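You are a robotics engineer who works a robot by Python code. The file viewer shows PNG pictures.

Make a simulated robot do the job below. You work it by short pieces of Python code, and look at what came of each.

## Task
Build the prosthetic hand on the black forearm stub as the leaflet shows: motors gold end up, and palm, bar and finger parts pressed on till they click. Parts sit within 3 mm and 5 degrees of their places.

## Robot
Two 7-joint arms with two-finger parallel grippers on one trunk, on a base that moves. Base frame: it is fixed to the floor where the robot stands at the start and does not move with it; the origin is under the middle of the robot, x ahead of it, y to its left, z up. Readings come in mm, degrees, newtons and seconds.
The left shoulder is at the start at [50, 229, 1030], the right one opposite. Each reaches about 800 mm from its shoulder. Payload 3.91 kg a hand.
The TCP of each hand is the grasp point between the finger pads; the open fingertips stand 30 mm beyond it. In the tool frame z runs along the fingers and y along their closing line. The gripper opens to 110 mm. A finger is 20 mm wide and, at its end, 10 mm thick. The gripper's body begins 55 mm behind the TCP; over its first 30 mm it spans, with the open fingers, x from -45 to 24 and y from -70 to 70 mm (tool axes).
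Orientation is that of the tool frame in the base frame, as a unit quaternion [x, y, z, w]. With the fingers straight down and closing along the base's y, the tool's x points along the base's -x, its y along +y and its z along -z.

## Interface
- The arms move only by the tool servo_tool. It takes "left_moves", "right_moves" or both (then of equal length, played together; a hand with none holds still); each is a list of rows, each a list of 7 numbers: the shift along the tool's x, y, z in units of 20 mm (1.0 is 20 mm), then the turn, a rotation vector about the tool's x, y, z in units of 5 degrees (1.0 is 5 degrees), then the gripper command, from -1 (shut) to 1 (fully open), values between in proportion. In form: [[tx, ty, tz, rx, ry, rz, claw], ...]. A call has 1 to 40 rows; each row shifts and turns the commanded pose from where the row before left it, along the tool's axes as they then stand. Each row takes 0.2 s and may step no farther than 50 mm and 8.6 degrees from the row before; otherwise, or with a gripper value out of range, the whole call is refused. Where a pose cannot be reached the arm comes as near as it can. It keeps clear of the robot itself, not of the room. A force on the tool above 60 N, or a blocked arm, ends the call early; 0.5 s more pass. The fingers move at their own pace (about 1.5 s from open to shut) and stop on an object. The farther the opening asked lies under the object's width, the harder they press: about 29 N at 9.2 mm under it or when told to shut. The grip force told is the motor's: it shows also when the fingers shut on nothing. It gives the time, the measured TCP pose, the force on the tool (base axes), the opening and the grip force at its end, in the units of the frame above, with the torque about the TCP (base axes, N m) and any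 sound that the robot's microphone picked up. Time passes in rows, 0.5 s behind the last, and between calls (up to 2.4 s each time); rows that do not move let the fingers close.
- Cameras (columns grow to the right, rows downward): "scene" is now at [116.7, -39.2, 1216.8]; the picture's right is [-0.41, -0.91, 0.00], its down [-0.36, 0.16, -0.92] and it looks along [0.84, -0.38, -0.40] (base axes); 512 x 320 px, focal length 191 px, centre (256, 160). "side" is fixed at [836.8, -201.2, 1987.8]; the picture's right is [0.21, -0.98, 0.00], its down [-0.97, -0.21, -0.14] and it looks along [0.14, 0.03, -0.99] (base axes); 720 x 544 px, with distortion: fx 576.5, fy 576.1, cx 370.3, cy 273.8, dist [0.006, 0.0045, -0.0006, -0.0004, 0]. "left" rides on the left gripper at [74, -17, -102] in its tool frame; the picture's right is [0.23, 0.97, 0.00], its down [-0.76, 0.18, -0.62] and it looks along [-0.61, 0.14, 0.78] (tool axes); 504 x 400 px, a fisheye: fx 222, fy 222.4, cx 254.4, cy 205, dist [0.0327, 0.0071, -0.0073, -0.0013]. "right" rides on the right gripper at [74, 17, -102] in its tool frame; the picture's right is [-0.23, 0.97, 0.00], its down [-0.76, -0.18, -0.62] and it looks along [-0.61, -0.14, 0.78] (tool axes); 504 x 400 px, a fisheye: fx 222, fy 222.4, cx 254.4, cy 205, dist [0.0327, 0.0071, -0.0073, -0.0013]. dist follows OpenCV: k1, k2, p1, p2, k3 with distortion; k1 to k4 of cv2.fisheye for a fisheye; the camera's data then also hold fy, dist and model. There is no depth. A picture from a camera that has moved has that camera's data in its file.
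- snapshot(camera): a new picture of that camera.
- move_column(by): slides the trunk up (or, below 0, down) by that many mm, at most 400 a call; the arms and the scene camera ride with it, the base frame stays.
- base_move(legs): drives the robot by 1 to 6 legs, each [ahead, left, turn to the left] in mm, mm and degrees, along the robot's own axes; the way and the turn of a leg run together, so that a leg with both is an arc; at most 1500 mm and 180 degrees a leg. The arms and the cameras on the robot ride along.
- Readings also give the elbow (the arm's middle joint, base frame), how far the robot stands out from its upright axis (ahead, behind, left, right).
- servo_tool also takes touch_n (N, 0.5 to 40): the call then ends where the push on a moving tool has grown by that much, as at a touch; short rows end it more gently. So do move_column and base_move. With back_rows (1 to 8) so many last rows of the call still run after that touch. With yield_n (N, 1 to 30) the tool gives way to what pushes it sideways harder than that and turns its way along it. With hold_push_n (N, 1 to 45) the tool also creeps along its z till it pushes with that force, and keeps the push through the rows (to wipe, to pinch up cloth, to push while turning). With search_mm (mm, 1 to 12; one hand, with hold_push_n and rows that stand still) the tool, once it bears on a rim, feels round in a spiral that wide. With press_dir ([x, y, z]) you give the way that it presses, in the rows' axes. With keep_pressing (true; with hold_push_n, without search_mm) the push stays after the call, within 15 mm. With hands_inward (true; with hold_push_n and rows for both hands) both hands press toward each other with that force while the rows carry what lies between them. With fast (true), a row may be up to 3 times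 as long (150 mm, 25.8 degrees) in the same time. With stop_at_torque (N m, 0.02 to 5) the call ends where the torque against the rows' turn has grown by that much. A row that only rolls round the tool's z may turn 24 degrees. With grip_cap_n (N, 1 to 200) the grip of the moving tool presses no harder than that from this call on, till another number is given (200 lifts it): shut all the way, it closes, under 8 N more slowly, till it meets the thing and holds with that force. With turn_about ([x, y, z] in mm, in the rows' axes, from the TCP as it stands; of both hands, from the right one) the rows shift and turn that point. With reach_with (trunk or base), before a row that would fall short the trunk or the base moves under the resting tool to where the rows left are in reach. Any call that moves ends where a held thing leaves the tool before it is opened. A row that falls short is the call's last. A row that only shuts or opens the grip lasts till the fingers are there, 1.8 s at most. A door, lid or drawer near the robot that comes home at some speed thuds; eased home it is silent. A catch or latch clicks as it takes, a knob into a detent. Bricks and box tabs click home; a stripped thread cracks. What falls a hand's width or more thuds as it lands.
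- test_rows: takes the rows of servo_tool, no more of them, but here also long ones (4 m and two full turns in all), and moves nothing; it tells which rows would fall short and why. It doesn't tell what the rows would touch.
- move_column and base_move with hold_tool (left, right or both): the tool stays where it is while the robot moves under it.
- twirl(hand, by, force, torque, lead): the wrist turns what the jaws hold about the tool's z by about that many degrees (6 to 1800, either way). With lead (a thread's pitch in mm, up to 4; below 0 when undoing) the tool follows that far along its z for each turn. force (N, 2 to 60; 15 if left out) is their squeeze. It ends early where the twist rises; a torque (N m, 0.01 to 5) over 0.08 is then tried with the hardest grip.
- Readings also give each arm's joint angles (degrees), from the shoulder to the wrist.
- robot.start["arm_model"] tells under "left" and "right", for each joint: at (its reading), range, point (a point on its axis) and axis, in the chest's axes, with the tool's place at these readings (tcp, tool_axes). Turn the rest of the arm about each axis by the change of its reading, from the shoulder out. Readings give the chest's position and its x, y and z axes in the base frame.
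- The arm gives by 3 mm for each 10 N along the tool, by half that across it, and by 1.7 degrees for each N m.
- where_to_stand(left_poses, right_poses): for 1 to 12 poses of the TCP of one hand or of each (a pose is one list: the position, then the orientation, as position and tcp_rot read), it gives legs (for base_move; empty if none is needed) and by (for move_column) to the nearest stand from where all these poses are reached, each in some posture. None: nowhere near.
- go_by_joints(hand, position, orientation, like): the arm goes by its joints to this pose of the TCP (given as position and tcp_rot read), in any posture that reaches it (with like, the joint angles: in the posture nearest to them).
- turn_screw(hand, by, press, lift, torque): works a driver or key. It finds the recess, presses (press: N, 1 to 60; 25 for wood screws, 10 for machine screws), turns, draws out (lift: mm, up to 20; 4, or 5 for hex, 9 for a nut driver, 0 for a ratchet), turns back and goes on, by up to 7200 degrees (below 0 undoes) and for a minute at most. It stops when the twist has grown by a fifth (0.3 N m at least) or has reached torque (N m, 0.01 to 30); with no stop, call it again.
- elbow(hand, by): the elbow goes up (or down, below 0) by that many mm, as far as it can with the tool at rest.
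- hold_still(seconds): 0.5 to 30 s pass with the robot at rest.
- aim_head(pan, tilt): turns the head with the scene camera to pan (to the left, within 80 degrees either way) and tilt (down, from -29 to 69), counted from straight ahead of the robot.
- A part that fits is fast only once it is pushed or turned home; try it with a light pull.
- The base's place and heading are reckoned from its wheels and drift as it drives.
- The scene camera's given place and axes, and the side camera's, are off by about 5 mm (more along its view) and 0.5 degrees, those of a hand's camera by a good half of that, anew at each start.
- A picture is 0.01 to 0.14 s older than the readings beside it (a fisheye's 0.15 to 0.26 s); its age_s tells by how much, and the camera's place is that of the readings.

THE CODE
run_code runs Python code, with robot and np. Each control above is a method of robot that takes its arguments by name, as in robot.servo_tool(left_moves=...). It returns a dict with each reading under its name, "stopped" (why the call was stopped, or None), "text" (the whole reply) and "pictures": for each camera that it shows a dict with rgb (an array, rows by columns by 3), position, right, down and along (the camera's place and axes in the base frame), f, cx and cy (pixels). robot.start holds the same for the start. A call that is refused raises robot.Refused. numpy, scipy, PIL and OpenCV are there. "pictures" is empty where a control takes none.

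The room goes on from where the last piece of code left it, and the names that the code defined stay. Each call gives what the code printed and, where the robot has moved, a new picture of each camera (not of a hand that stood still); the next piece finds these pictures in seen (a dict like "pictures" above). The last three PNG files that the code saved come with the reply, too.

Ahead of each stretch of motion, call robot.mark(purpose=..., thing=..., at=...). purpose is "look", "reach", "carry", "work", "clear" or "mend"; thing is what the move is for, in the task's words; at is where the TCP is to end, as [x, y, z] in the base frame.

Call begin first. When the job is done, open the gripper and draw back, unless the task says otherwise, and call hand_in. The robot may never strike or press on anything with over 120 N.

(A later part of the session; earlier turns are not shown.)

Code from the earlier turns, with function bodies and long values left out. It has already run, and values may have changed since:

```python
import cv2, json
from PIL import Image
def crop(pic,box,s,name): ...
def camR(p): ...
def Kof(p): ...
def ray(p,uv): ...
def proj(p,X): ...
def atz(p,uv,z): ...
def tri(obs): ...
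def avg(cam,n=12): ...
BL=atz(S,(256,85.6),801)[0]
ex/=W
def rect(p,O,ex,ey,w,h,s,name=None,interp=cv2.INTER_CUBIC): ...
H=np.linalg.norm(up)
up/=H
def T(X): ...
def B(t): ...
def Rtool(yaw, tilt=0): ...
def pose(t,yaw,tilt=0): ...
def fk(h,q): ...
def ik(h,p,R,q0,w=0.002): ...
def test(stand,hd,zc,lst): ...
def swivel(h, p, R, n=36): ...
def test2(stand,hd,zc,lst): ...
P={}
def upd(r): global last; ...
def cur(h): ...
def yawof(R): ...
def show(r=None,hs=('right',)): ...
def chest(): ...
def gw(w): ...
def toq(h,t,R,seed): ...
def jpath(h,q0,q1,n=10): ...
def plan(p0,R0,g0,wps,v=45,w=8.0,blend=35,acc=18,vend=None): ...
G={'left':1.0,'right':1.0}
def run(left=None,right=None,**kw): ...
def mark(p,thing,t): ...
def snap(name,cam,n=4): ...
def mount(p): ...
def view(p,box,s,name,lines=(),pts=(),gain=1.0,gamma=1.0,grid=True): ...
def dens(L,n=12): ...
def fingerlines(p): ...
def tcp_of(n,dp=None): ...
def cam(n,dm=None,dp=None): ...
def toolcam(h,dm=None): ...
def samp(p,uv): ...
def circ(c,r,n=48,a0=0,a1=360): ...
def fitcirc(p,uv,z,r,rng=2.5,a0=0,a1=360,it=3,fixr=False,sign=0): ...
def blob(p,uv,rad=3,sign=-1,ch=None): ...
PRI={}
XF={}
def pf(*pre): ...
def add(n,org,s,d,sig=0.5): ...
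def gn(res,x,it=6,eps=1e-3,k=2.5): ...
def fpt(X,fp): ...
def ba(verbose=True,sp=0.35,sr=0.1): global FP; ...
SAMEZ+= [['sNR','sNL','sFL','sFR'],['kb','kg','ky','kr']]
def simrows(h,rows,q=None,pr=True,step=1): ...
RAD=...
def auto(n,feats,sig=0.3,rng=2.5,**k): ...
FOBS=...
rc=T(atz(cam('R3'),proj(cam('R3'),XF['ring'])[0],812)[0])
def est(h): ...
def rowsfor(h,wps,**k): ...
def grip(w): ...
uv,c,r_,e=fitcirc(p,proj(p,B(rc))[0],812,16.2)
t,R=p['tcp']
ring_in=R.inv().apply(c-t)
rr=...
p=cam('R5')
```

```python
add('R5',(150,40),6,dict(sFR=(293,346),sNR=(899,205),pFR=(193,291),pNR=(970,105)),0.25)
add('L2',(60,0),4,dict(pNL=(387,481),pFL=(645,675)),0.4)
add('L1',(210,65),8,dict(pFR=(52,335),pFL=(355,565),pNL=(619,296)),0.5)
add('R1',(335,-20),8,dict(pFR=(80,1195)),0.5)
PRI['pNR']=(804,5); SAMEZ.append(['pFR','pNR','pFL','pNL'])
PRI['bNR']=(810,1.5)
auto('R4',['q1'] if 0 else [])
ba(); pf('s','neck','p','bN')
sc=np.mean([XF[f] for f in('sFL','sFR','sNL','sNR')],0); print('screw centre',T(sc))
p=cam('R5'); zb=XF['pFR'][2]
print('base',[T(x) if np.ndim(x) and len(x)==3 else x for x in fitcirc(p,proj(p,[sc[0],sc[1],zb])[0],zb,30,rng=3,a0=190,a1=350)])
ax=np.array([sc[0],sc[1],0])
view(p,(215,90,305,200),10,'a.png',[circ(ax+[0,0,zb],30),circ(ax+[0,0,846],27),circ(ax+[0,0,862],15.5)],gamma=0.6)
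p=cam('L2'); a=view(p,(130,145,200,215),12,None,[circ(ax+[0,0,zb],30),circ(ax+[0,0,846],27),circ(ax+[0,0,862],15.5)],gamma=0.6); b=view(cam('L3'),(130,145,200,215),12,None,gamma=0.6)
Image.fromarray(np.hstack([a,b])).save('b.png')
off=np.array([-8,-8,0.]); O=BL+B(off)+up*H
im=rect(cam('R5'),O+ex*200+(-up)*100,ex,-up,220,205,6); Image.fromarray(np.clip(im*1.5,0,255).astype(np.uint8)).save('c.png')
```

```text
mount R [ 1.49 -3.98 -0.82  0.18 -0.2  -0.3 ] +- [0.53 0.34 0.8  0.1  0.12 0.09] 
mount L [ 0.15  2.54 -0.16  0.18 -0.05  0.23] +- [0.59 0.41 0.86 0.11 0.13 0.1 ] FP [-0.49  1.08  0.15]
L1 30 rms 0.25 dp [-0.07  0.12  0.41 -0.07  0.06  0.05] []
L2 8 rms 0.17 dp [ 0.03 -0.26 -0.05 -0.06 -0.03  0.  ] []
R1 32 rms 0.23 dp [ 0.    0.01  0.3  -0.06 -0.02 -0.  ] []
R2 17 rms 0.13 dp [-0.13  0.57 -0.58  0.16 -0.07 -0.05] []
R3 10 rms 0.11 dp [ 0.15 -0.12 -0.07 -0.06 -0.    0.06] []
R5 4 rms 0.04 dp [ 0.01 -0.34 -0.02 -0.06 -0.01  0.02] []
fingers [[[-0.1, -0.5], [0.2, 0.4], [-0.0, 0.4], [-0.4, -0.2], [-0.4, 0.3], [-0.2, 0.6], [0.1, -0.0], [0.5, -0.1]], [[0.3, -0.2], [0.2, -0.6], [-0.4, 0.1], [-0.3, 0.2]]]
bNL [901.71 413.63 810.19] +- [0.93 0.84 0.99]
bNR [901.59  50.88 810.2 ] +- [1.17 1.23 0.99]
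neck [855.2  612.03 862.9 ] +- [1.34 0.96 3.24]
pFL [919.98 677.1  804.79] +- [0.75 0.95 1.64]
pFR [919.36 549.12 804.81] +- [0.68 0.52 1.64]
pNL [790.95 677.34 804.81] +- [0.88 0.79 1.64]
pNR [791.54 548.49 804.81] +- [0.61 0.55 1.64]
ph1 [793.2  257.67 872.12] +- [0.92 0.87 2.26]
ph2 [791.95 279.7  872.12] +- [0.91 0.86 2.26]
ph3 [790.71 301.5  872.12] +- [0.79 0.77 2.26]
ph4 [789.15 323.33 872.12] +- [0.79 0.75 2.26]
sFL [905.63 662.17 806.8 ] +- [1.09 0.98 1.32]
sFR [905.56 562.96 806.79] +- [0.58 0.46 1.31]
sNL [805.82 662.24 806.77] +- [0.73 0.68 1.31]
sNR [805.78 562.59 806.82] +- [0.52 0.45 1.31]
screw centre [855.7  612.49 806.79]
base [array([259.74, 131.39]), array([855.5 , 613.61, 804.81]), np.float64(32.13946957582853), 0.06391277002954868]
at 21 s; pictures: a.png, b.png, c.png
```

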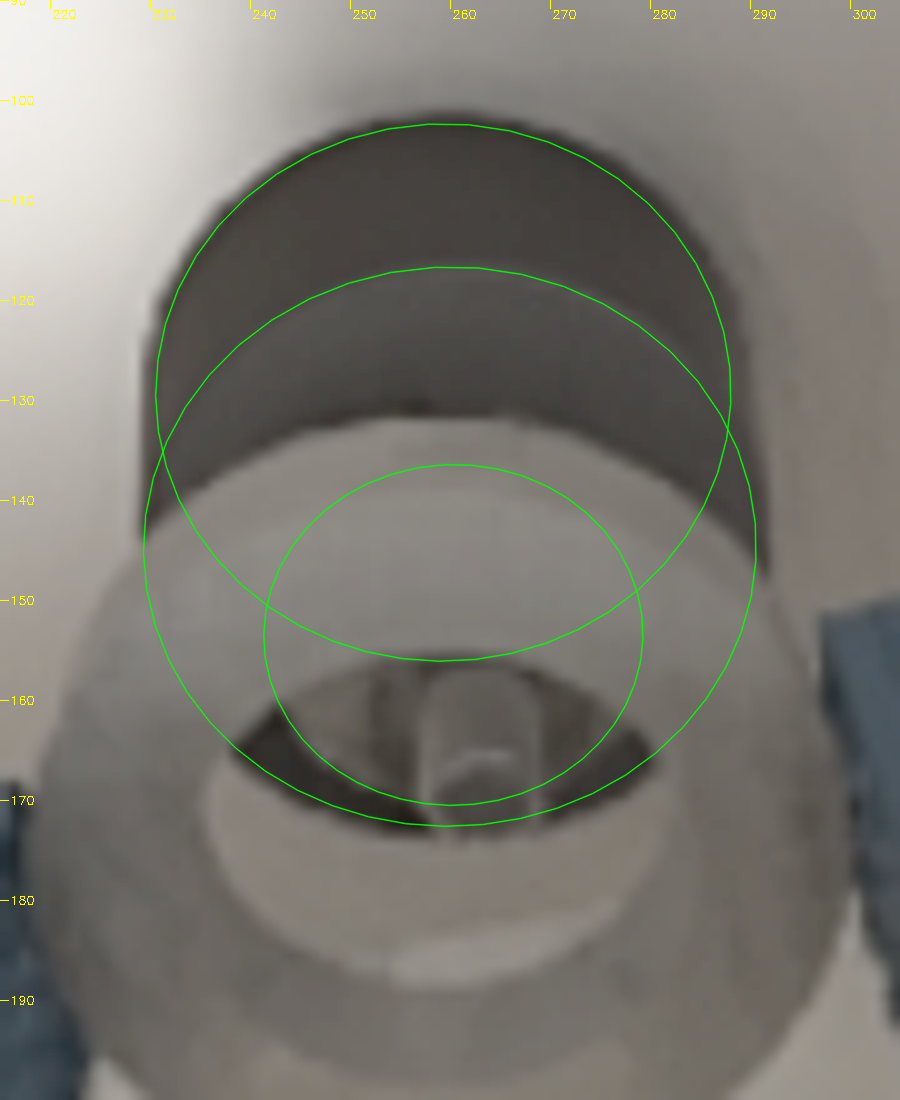

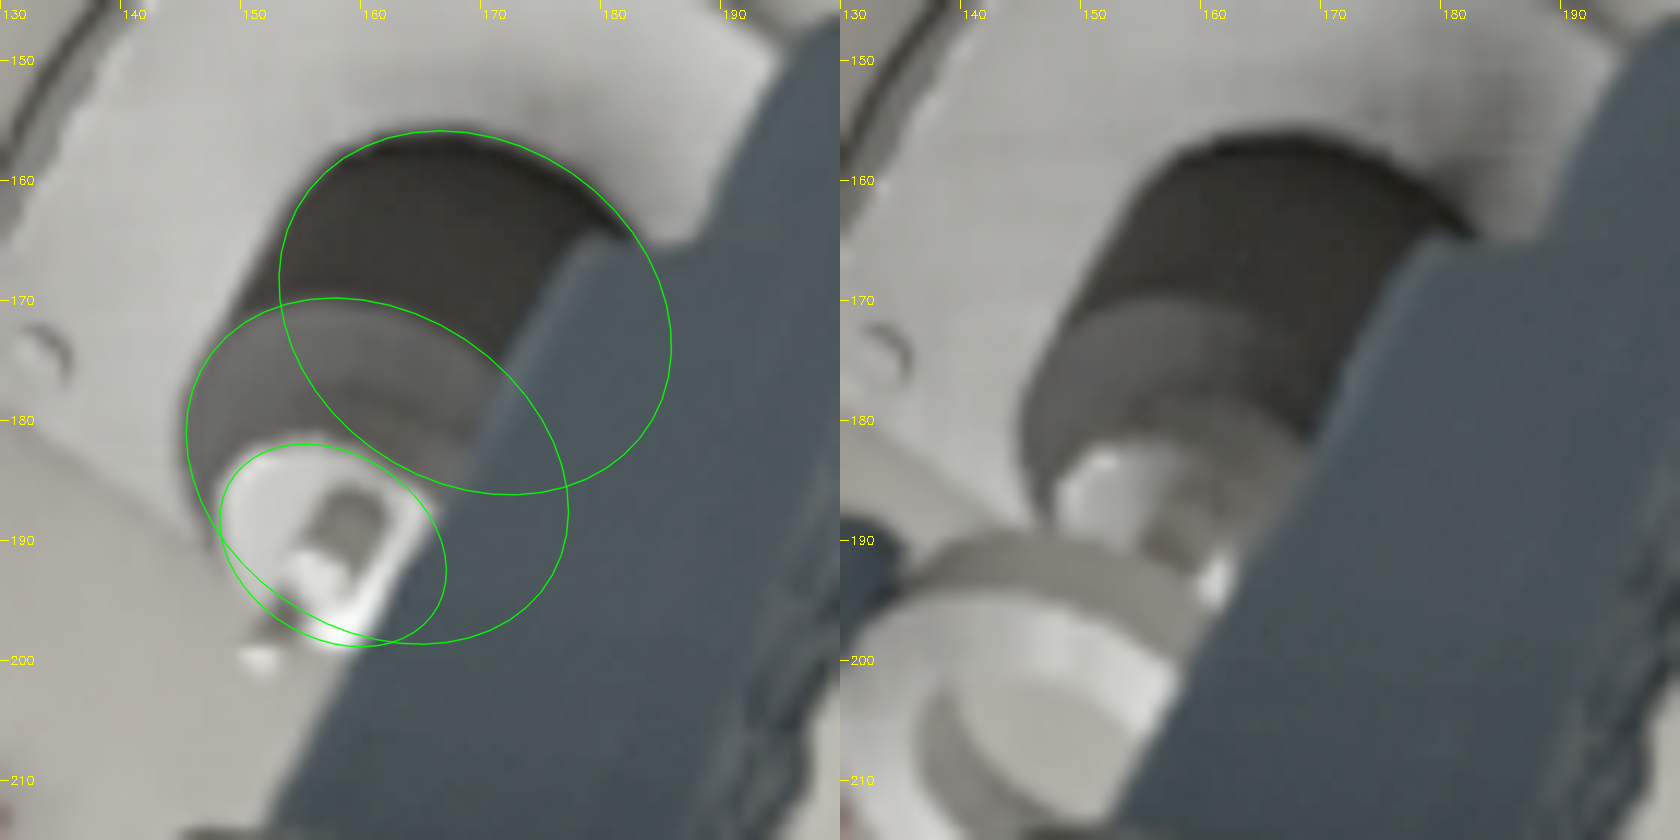

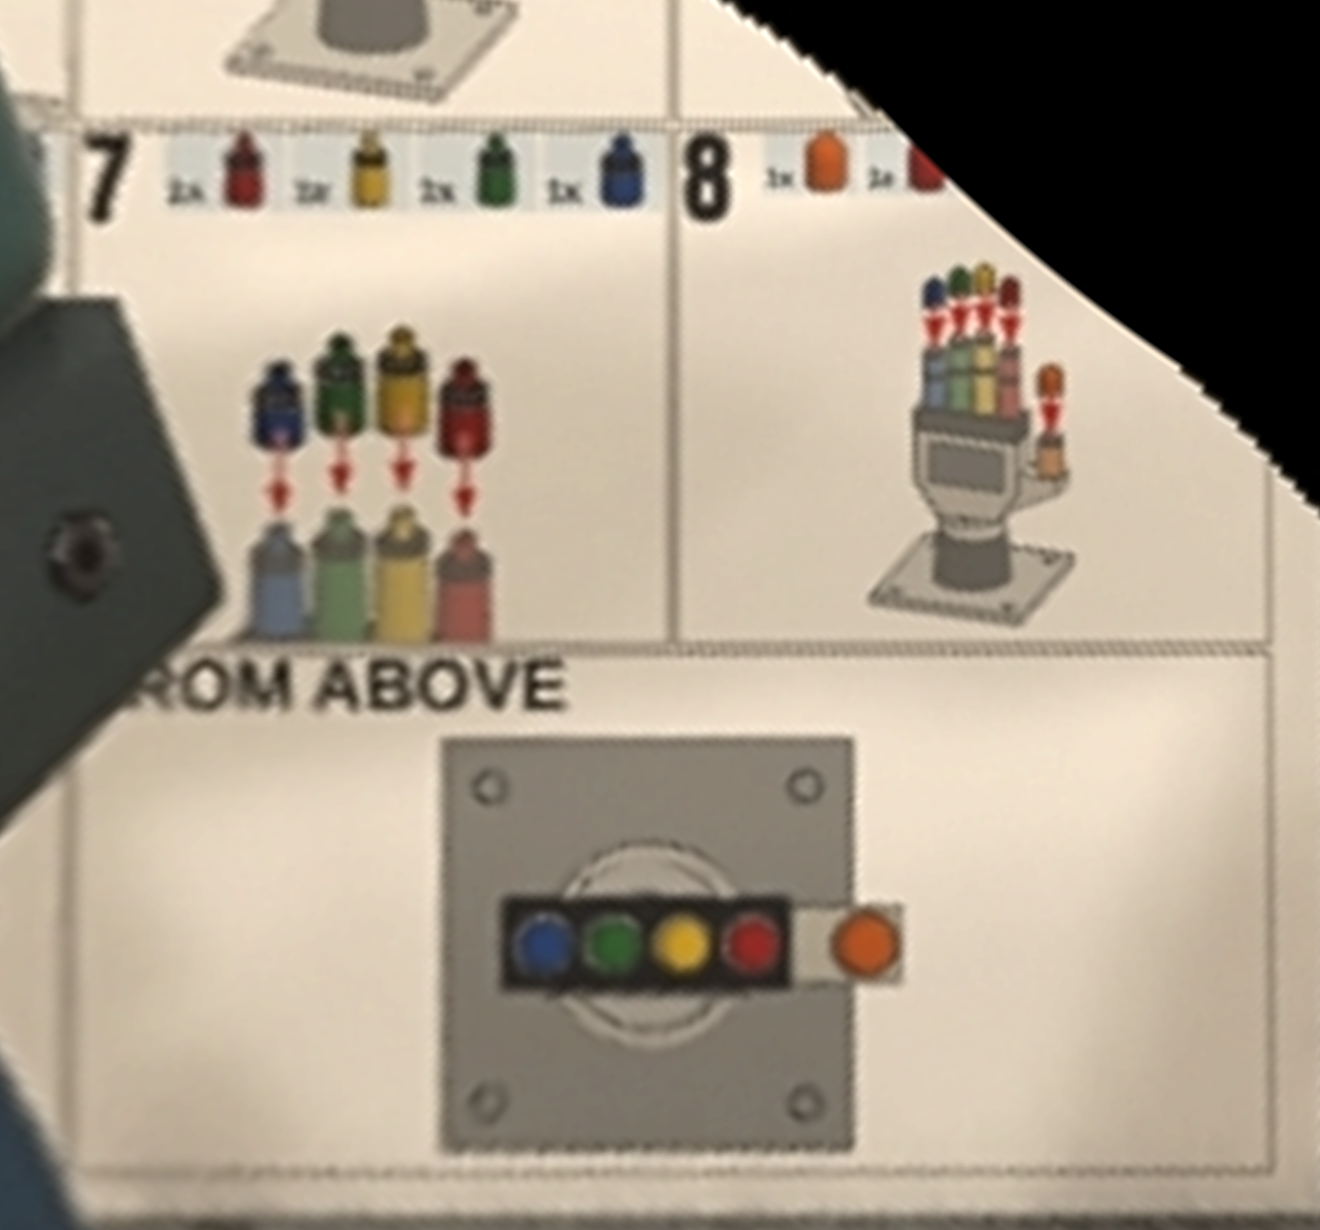

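```python
ST=np.array([855.5,612.7])
print(T(est('right')[0]))
mark('carry','wrist ring',[*ST,880])
run(right=rowsfor('right',[([*ST,910],Rtool(270),None),([*ST,877.5],None,None)],v=5,acc=4,blend=5),touch_n=5)
snap('R6','right'); print(T(est('right')[0]))
p=cam('R6'); ax=B([*ST,0]); view(p,(200,100,320,220),9,'a.png',[circ(ax+[0,0,862],15.5)],gamma=0.7)
```

```text
[856.66 610.27 924.2 ]
right T [854.59 614.04 881.3 ] yaw 269.87 z [0.15 0.05] F [0.07 0.42 0.3 ] M [0.02 0.01 0.01] w 52.8 g 28.4 q [ 74.  14. -95.  82.  76. -79.   7.] elb [ 869.  319. 1130.]
t 23.6 stopped stopped in row 11 (right hand): the force on the tool changed by as much as was asked; the commanded pose now lies on the row's line, as far along as the tool got ["right joints allow a turn about the tool's z of: [170.0, -180.0]", "stopped in row 11 (right hand): the force on the tool changed by as much as was asked; the commanded pose now lies on the row's line, as far along as the tool got"]
[854.55 614.67 881.7 ]
at 24 s; pictures: scene, right, side, a.png
```

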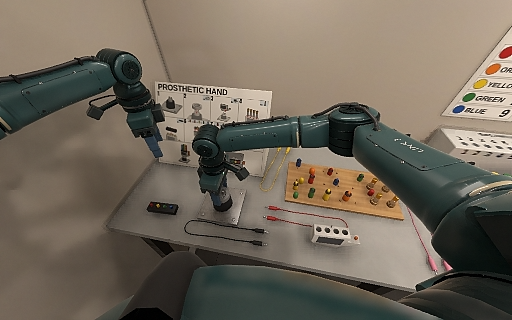

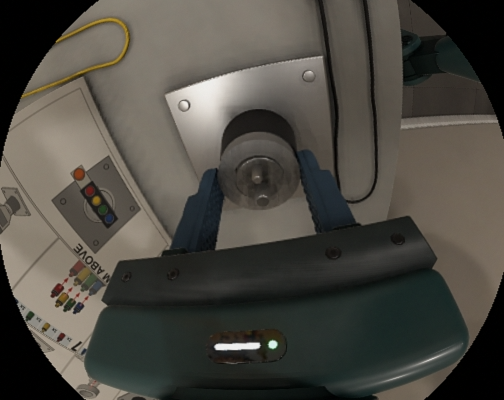

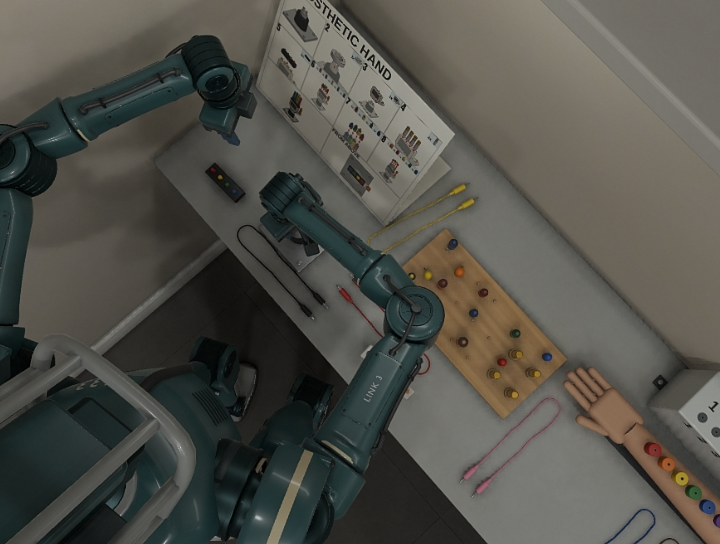

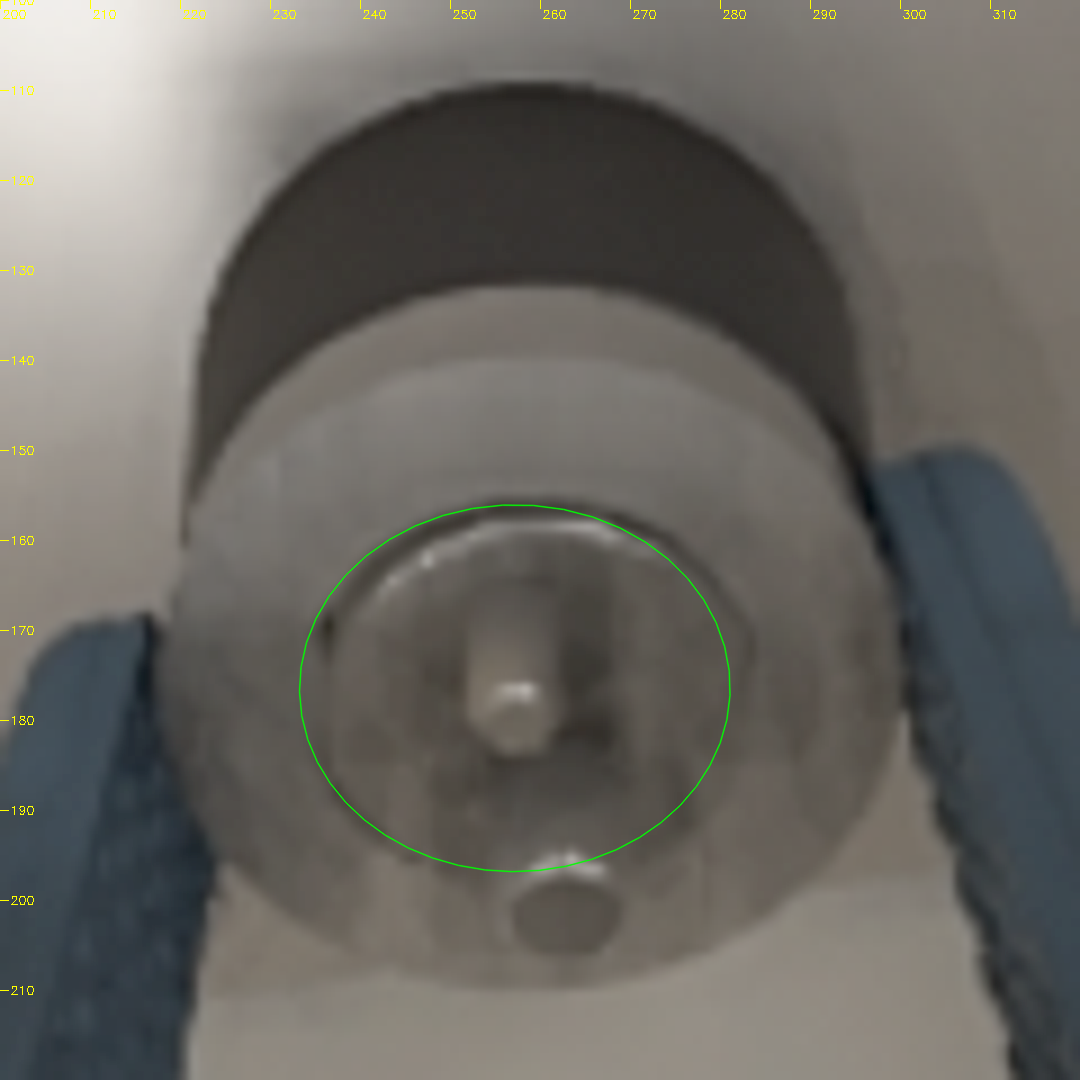

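```python
def feat(n,f,z,r,sig=0.25,rng=2.5,uv=None,**k):
    p=cam(n); uv0=proj(p,XF[f])[0] if uv is None else np.array(uv,float); uv,c,r_,e=fitcirc(p,uv0,z,r,rng=rng,**k)
    print(n,f,uv.round(2),'d',(uv-uv0).round(1),'r %.2f e %.2f'%(r_,e),T(c)); add(n,(0,0),1,{f:uv},sig); return uv
def corner(p,uv,w=3):
    g=cv2.cvtColor(p['rgb'],cv2.COLOR_RGB2GRAY).astype(np.float32); c=np.array([[np.array(uv)-0.5]],np.float32)
    cv2.cornerSubPix(g,c,(w,w),(-1,-1),(3,30,0.01)); return c[0,0].astype(float)+0.5
p=cam('R6')
a=view(p,(155,80,205,125),12,None,pts=list(XF.values())); b=view(p,(290,45,340,90),12,None,pts=list(XF.values())); Image.fromarray(np.hstack([a,b])).save('a.png')
for n in ('R5','R6'):
    for f in ('pFR','pNR'): print(n,f,proj(cam(n),XF[f])[0],corner(P[n],proj(cam(n),XF[f])[0]))
rr=rowsfor('right',[([854.8,614,935],Rtool(270),60),([791.2,290.5,945],Rtool(273.5),56),([791.2,290.5,868],None,None)])
simrows('right',rr,step=3); print(robot.test_rows(right_moves=rr)['text'])
```

```text
R5 pFR [182.18  88.49] [182.58  88.98]
R5 pNR [311.67  57.5 ] [312.34  58.28]
R6 pFR [163.03  93.37] [164.91  95.05]
R6 pNR [320.72  54.1 ] [323.32  56.07]
0 [856. 612. 893.] [ 75.  15. -94.  82.  77. -80.   7.] elb [ 872.  317. 1138.] m 35.0
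3 [844. 547. 939.] [ 79.  27. -93. 101.  79. -84.  12.] elb [ 889.  252. 1162.] m 31.0
6 [820. 426. 943.] [ 78.  50. -95. 125.  76. -83.  12.] elb [ 874.  133. 1172.] m 19.0
9 [796. 307. 944.] [ 77.  76. -98. 141.  72. -80.   1.] elb [ 800.   12. 1194.] m 3.0
12 [792. 288. 876.] [  68.   76. -105.  136.   59.  -70.    1.] elb [ 795.   10. 1178.] m 8.0
13 [792. 288. 870.] [  67.   76. -105.  136.   58.  -69.    1.] elb [ 797.   11. 1176.] m 8.0
every row is in reach
at 24 s; pictures: scene, side, a.png
```

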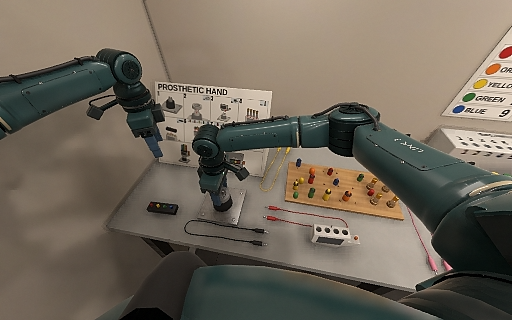

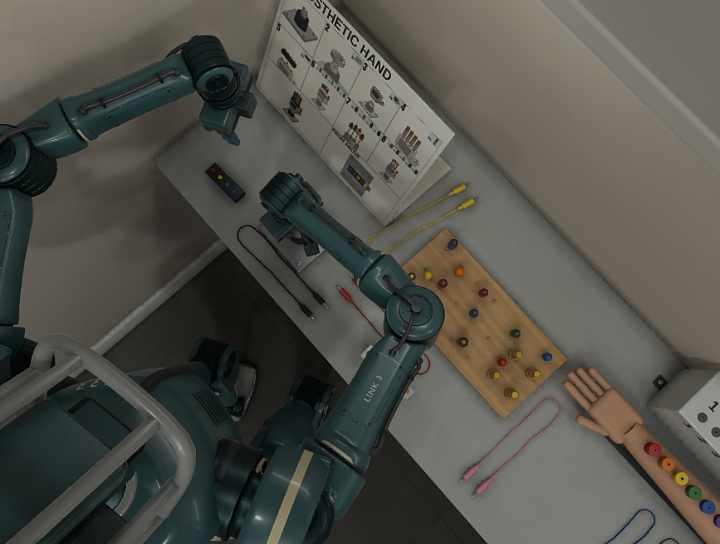

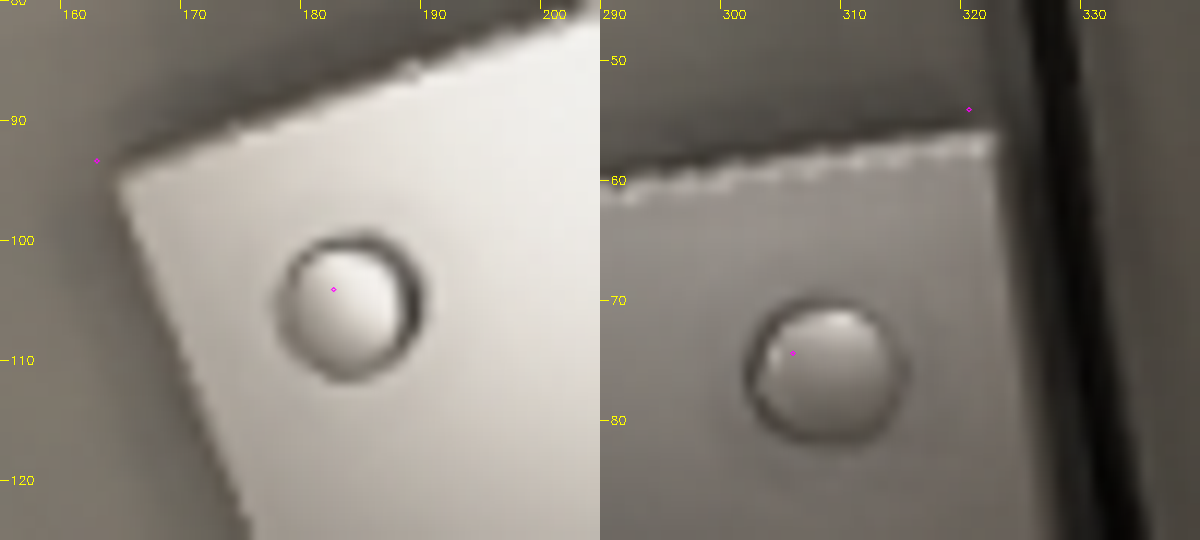

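```python
add('R6',(155,80),12,dict(pFR=(114,179),sFR=(349,307)),0.25); add('R6',(240,45),12,dict(pNR=(997,129),sNR=(828,373)),0.25)
add('R6',(200,100),9,dict(neck=(531,700)),0.6)
mark('clear','wrist ring',[854.8,614,935])
run(right=grip(62))
mark('reach','palm',[791.2,290.5,868])
rr=rowsfor('right',[([854.8,614,940],Rtool(270),62),([791.2,290.5,935],Rtool(273.5),58),([791.2,290.5,920],None,None)],blend=25)
run(right=rr)
snap('R7','right'); snap('L4','left')
p=cam('R7'); view(p,(190,60,330,240),7,'a.png',pts=list(XF.values()))
view(cam('L4'),(130,145,200,215),12,'b.png',gamma=0.7)
```

```text
right T [854.71 613.87 881.2 ] yaw 269.87 z [0.05 0.1 ] F [ 0.1 -0.3 -0.9] M [-0.04  0.04  0.  ] w 62.0 g 0.0 q [ 74.  14. -95.  82.  76. -79.   7.] elb [ 869.  319. 1130.]
t 24.1 stopped None ["right joints allow a turn about the tool's z of: [170.0, -180.0]"]
right T [792.24 289.5  922.1 ] yaw 273.67 z [-0.21  0.1 ] F [-0.82 -0.23  0.1 ] M [ 0.01 -0.02 -0.03] w 58.3 g 0.1 q [ 71.  80. -98. 141.  67. -76.  -2.] elb [ 785.   -1. 1190.]
t 26.9 stopped None ["right joints allow a turn about the tool's z of: [170.0, -170.0]"]
at 27 s; pictures: scene, right, side, a.png, b.png
```

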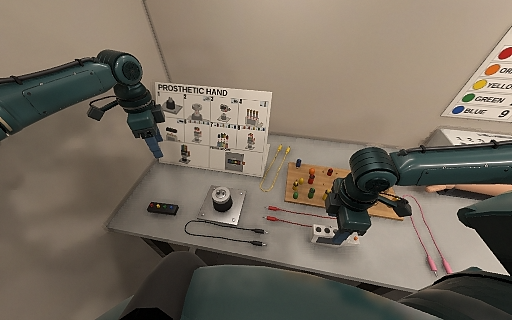

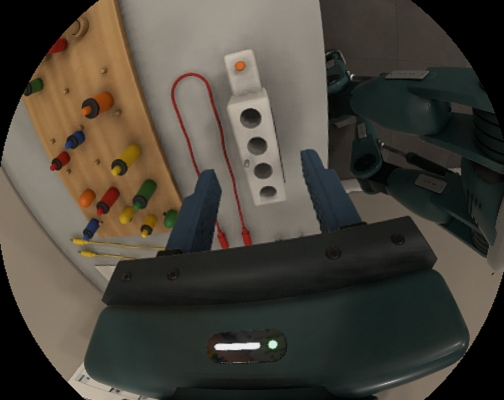

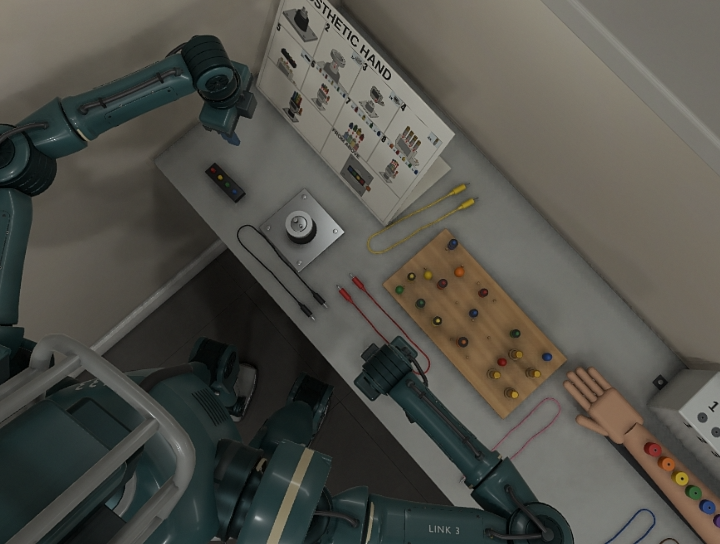

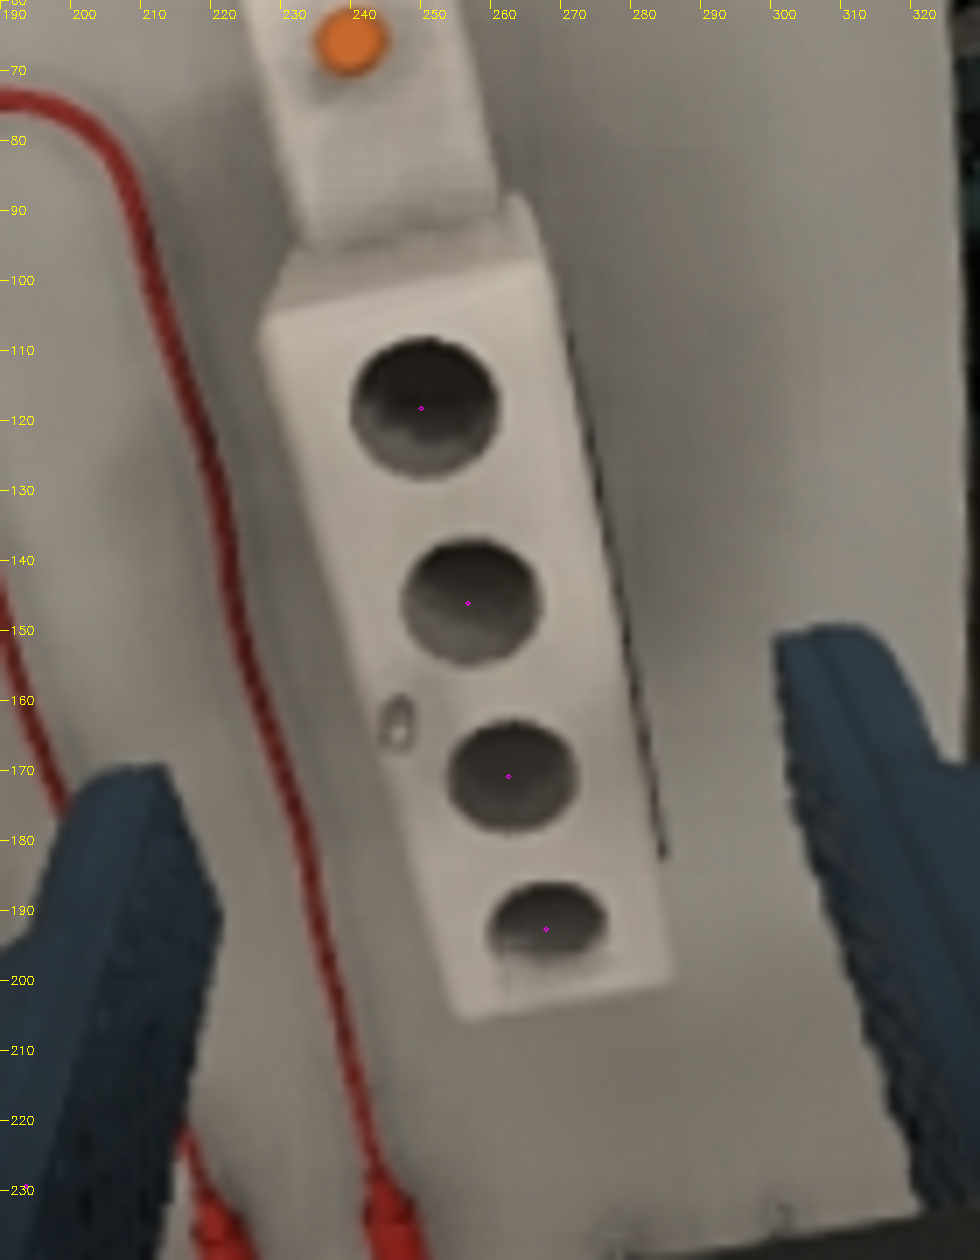

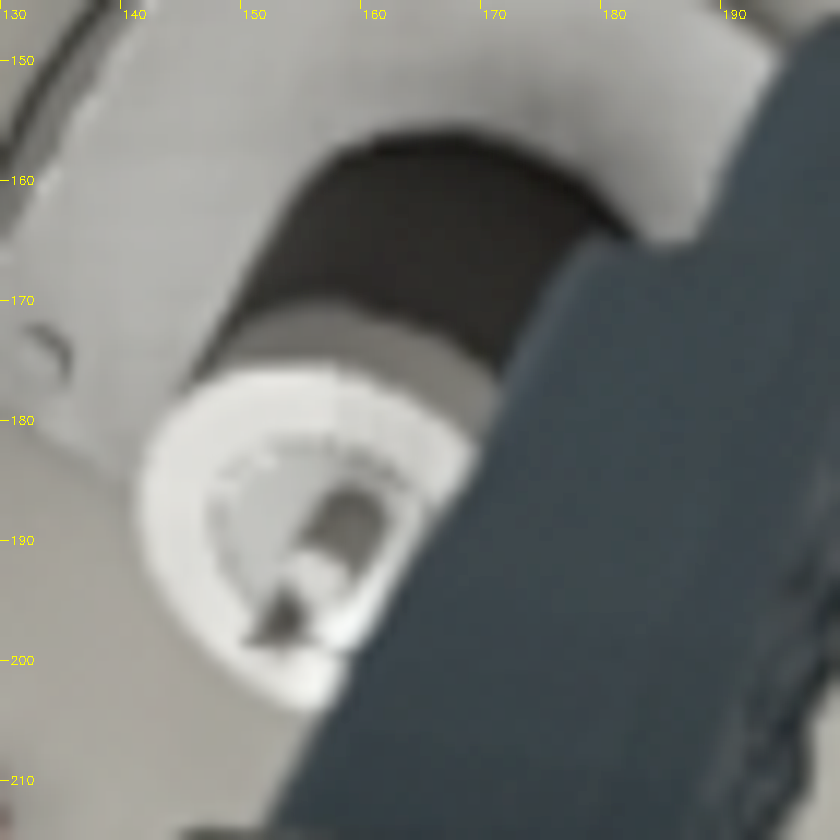

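```python
RAD.update(ph1=7.5,ph2=7.5,ph3=7.5,ph4=7.5)
auto('R7',['ph1','ph2','ph3'],0.2); auto('R7',['ph4'],0.4,a0=150,a1=390)
add('R7',(190,60),7,dict(thumb=(351,40),pin=(397,735)),0.4); add('R1',(135,20),7,dict(thumb=(631,128),pin=(873,204)),0.5)
ba(sp=0.7,sr=0.12); pf('ph','thumb','pin','s','neck')
p=cam('R7'); view(p,(15,0,195,130),7,'a.png',pts=list(XF.values())); view(p,(25,120,195,255),7,'b.png',pts=list(XF.values()))
```

```text
R7 ph1 [250.63 118.54] d [0.5 0.3] r 7.46 e 0.08 [792.9  257.92 872.12]
R7 ph2 [257.29 146.34] d [0.5 0.2] r 7.42 e 0.07 [791.61 279.93 872.12]
R7 ph3 [263.26 171.23] d [0.7 0.4] r 7.42 e 0.08 [790.22 301.93 872.12]
R7 ph4 [268.28 193.22] d [0.3 0.5] r 7.40 e 0.12 [788.94 323.93 872.12]
mount R [ 1.48 -4.09 -0.78  0.15 -0.23 -0.3 ] +- [0.59 0.4  0.82 0.12 0.15 0.09] 
mount L [ 0.05  2.53 -0.01  0.15 -0.04  0.27] +- [0.61 0.45 0.87 0.12 0.15 0.11] FP [-0.5   1.03  0.07]
L1 30 rms 0.22 dp [-0.11  0.41  1.09 -0.06  0.04  0.06] []
L2 8 rms 0.15 dp [-0.24 -0.51 -0.07 -0.05  0.01 -0.02] []
R1 34 rms 0.22 dp [-0.1   0.15  0.69 -0.03  0.   -0.02] []
R2 17 rms 0.12 dp [-0.18  0.94 -1.18  0.15 -0.09 -0.05] []
R3 10 rms 0.11 dp [ 0.2   0.22 -0.48 -0.07  0.    0.06] []
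R5 4 rms 0.11 dp [ 0.08  0.07  0.63 -0.01 -0.    0.02] []
R6 5 rms 0.12 dp [ 0.3  -1.32 -0.68 -0.04 -0.02  0.01] []
R7 6 rms 0.02 dp [ 0.05  0.04 -0.01 -0.   -0.    0.  ] []
fingers [[[-0.0, -0.5], [0.3, 0.4], [-0.0, 0.4], [-0.4, -0.2], [-0.4, 0.3], [-0.1, 0.6], [0.1, -0.1], [0.5, -0.1]], [[0.3, -0.1], [0.2, -0.5], [-0.3, 0.1], [-0.2, 0.2]]]
neck [855.5  612.76 860.83] +- [1.12 0.95 2.41]
ph1 [792.92 257.98 872.37] +- [0.55 0.5  1.39]
ph2 [791.64 279.97 872.37] +- [0.55 0.51 1.39]
ph3 [790.26 301.92 872.37] +- [0.55 0.54 1.39]
ph4 [788.95 323.85 872.37] +- [0.61 0.61 1.38]
pin [801.67 292.17 876.37] +- [0.89 0.8  2.35]
sFL [905.35 662.49 807.88] +- [1.14 1.02 1.38]
sFR [905.29 563.42 807.88] +- [0.64 0.51 1.38]
sNL [805.65 662.62 807.85] +- [0.78 0.74 1.38]
sNR [805.35 563.13 807.9 ] +- [0.57 0.51 1.37]
thumb [794.94 221.77 850.25] +- [0.69 0.63 5.97]
at 27 s; pictures: a.png, b.png
```

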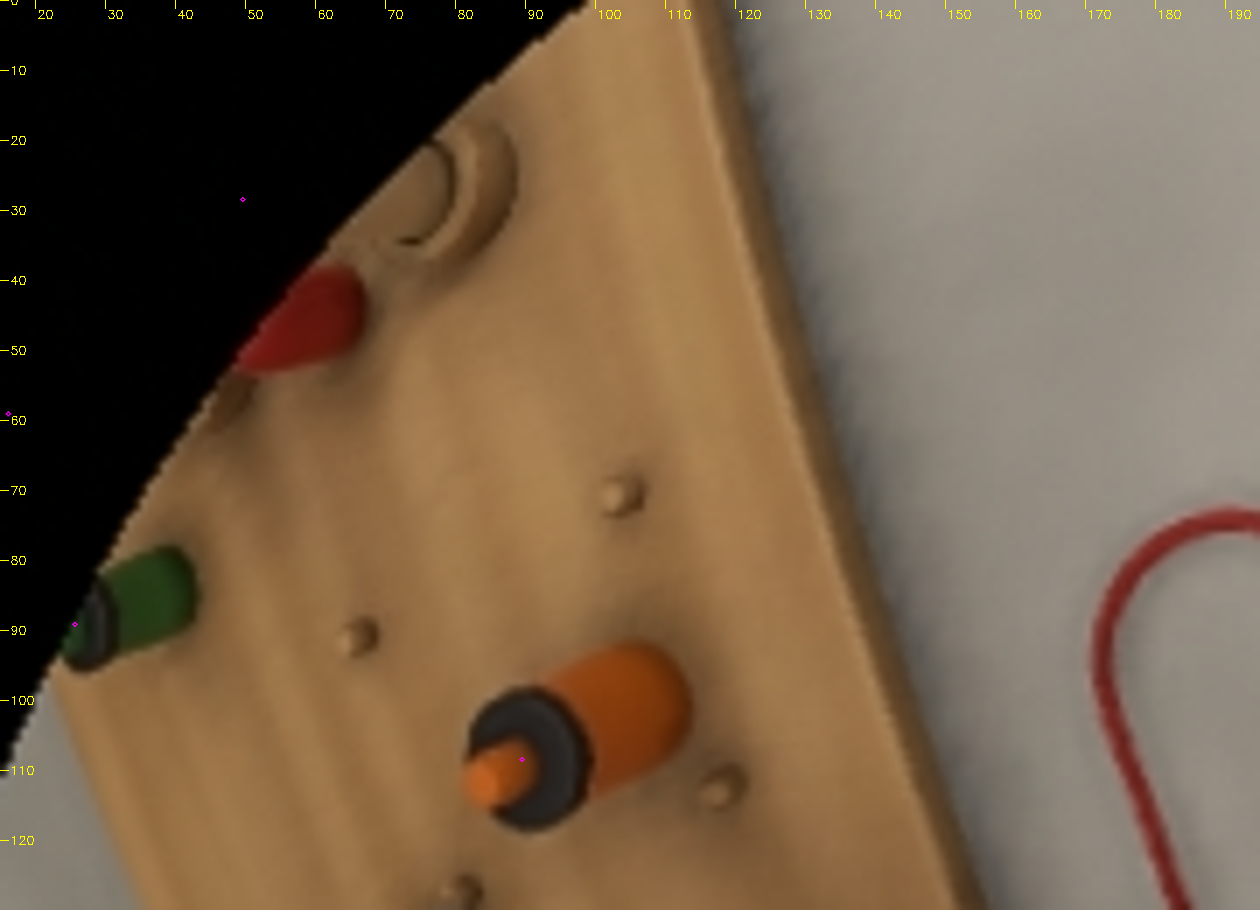

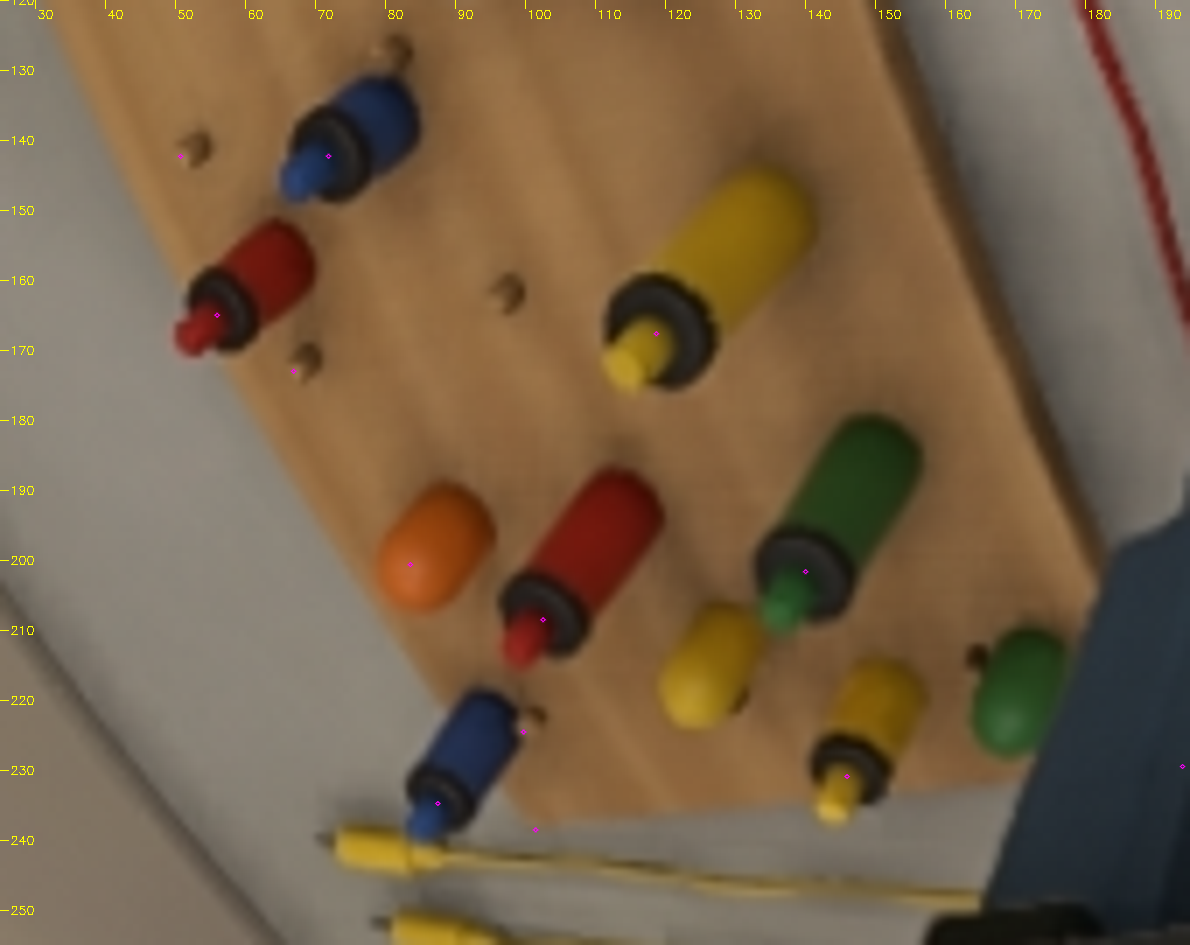

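```python
add('R7',(15,0),7,dict(o1=(531,758)),0.35)
add('R7',(25,120),7,dict(b2=(334,154),r2=(224,310),y1=(661,332),g1=(805,573),r1=(545,614),y2=(851,770),b1=(441,799),q1=(187,153),q2=(299,368),q4=(527,723),bFL=(535,827)),0.4)
ba(sp=0.7,sr=0.12,verbose=['R7']); pf('ph','o1','r','y','g','b','m')
H4=T([XF['ph%d'%i] for i in (1,2,3,4)]); pc=H4.mean(0); dv=np.polyfit([0,1,2,3],H4[:,:2],1)[0]; pyaw=np.degrees(np.arctan2(dv[1],dv[0]))+180; print(pc,pyaw,np.hypot(*dv))
print('est',T(est('right')[0]),yawof(est('right')[1]))
mark('reach','palm',[pc[0],pc[1],866])
run(right=rowsfor('right',[([pc[0],pc[1],900],Rtool(pyaw),50),([pc[0],pc[1],866],None,42)],v=20,acc=10)+grip(15))
snap('R8','right'); print('est',T(est('right')[0]))
p=cam('R8'); view(p,(190,60,330,240),7,'a.png',fingerlines(p),pts=list(XF.values()))
```

```text
mount R [ 1.56 -3.87 -0.8   0.22 -0.25 -0.28] +- [0.56 0.33 0.81 0.1  0.13 0.09] 
mount L [ 0.08  2.51 -0.01  0.15 -0.05  0.27] +- [0.6  0.45 0.86 0.12 0.15 0.11] FP [-0.5   1.05  0.08]
R7 18 rms 0.12 dp [-0.08 -0.    0.57 -0.04 -0.03  0.01] []
b1 [1063.76  377.06  839.  ] +- [0.76 0.54 1.1 ]
b2 [1000.29  245.28  827.6 ] +- [0.58 0.46 1.19]
bFL [1080.67  414.41  809.88] +- [0.85 0.61 1.01]
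bFR [1080.02   47.8   809.88] +- [0.77 0.92 1.02]
bNL [901.59 414.18 809.86] +- [0.94 0.86 1.02]
bNR [901.19  51.1  809.88] +- [1.21 1.24 1.01]
g1 [931.91 331.54 845.48] +- [0.99 0.53 1.41]
g2 [1033.43  159.61  834.28] +- [0.62 0.57 1.3 ]
mFL [1004.92  129.16  856.96] +- [0.63 0.69 1.38]
mFR [1004.88   78.94  856.97] +- [0.72 0.86 1.38]
mNL [945.04 129.84 856.96] +- [0.72 0.61 1.38]
mNR [945.21  78.95 856.97] +- [0.86 0.76 1.38]
o1 [942.71 218.68 839.73] +- [0.96 0.79 1.67]
ph1 [792.91 257.97 872.55] +- [0.52 0.49 1.22]
ph2 [791.63 280.01 872.55] +- [0.53 0.5  1.22]
ph3 [790.25 302.03 872.55] +- [0.55 0.53 1.21]
ph4 [788.94 324.   872.55] +- [0.6  0.6  1.21]
r1 [991.46 331.44 845.08] +- [0.62 0.47 1.13]
r2 [1042.57  262.58  832.43] +- [0.57 0.44 1.13]
ring [1147.11  219.46  813.58] +- [1.45 1.24 3.43]
y1 [931.78 283.73 849.64] +- [0.97 0.56 1.47]
y2 [955.29 383.94 835.12] +- [0.68 0.55 1.15]
[790.93 291.   872.55] 273.45773399318466 22.051568348175447
est [792.31 290.1  923.01] 273.694539191138
right T [791.22 290.74 864.  ] yaw 273.26 z [-0.35 -0.47] F [-0.39  0.71  0.5 ] M [0.02 0.02 0.06] w 29.8 g 28.4 q [  63.   75. -102.  135.   57.  -70.    1.] elb [ 797.   14. 1169.]
t 28.9 stopped None ["right joints allow a turn about the tool's z of: [170.0, -180.0]"]
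est [790.68 290.99 864.01]
at 29 s; pictures: scene, right, side, a.png
```

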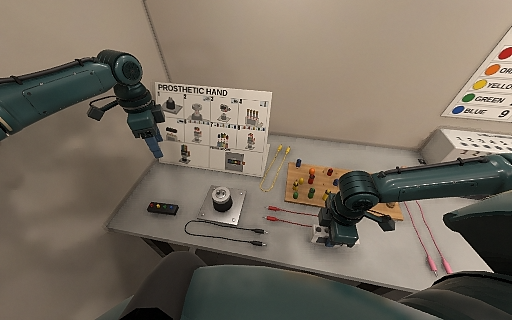

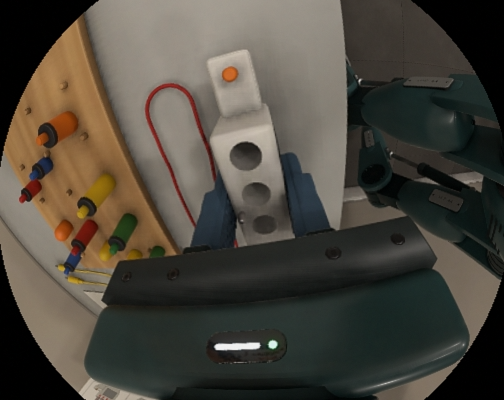

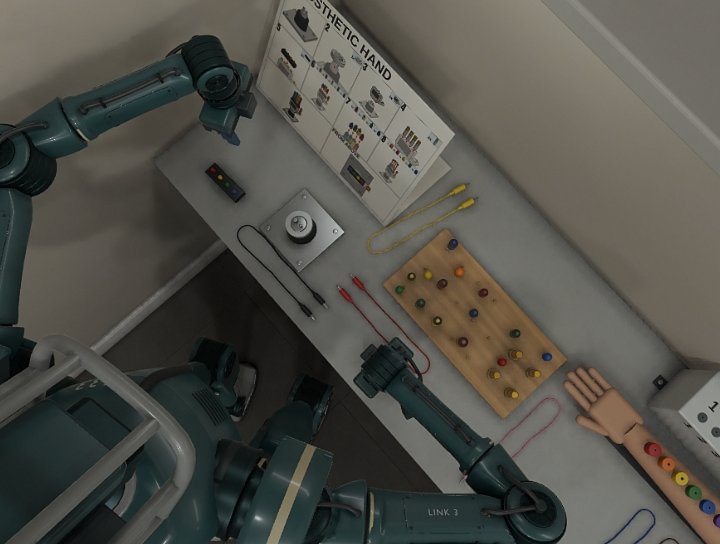

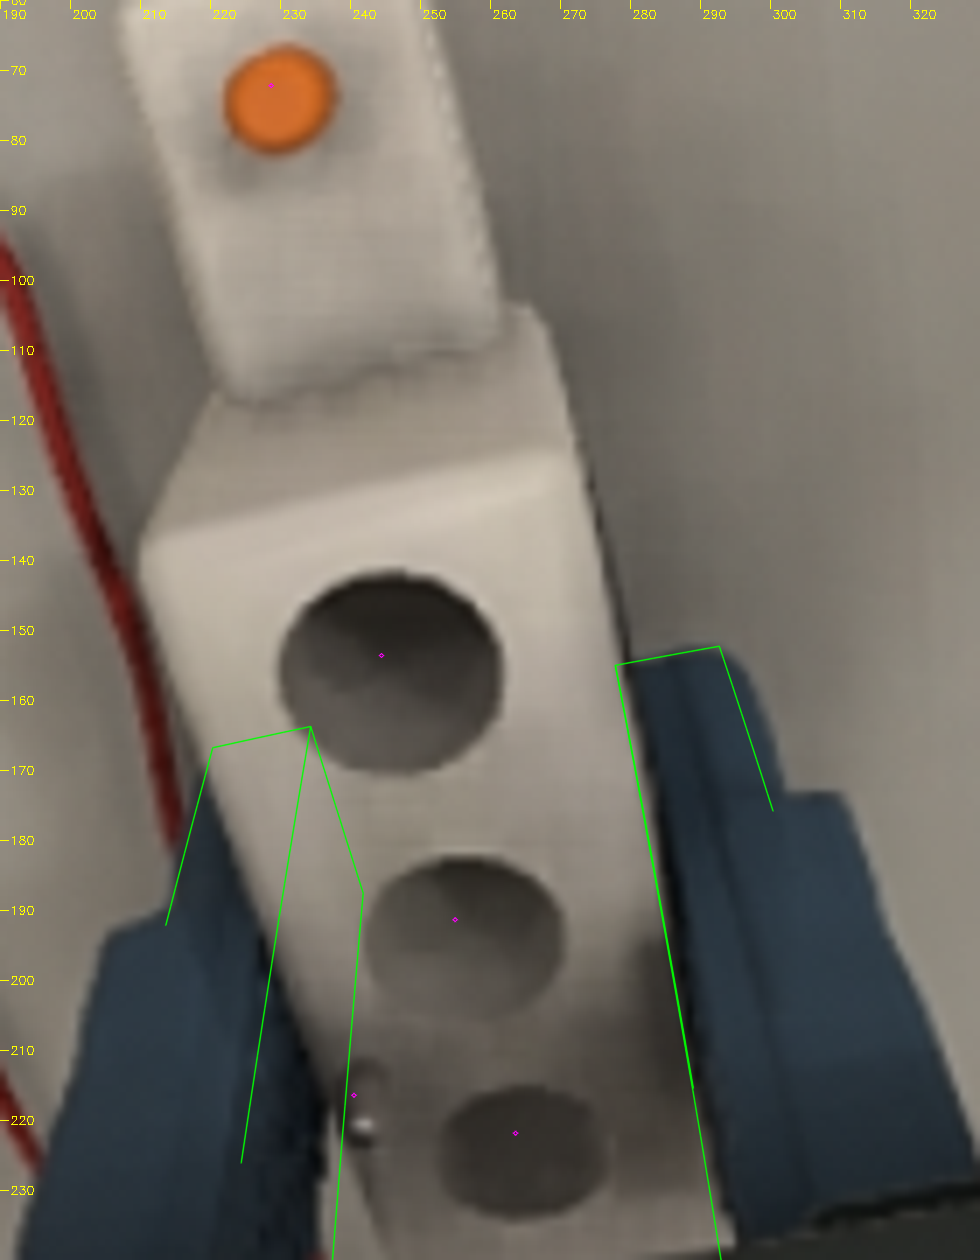

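```python
p=cam('R8'); view(p,(15,70,150,290),6,'a.png',pts=list(XF.values()))
res=[]
for f in ('ph1','ph2','ph3'):
    uv,c,r_,e=fitcirc(p,proj(p,XF[f])[0]+[1.3,2.3],872.5,7.45); t,R=p['tcp']; print(f,uv,R.inv().apply(c-t),r_,e); res.append(uv)
uv,c,r_,e=fitcirc(p,(230,74),XF['thumb'][2],4); print('thumb',uv,R.inv().apply(c-t),r_,e); res.append(uv)
print(T(R.as_matrix()[:,2])*57.3)
```

```text
ph1 [245.89 156.82] [31.33 -0.05 -8.3 ] 7.633268146973405 0.12249594615203999
ph2 [256.33 194.67] [ 8.79 -0.05 -8.44] 7.6543353293040415 0.11562148091798892
ph3 [264.74 225.16] [-13.82  -0.02  -8.58] 7.655182188008199 0.1986179547376005
thumb [230.02  74.28] [68.11 -0.1  14.85] 4.097637090784712 0.18294395893807774
[ -0.31  -0.38 -57.3 ]
at 29 s; pictures: a.png
```

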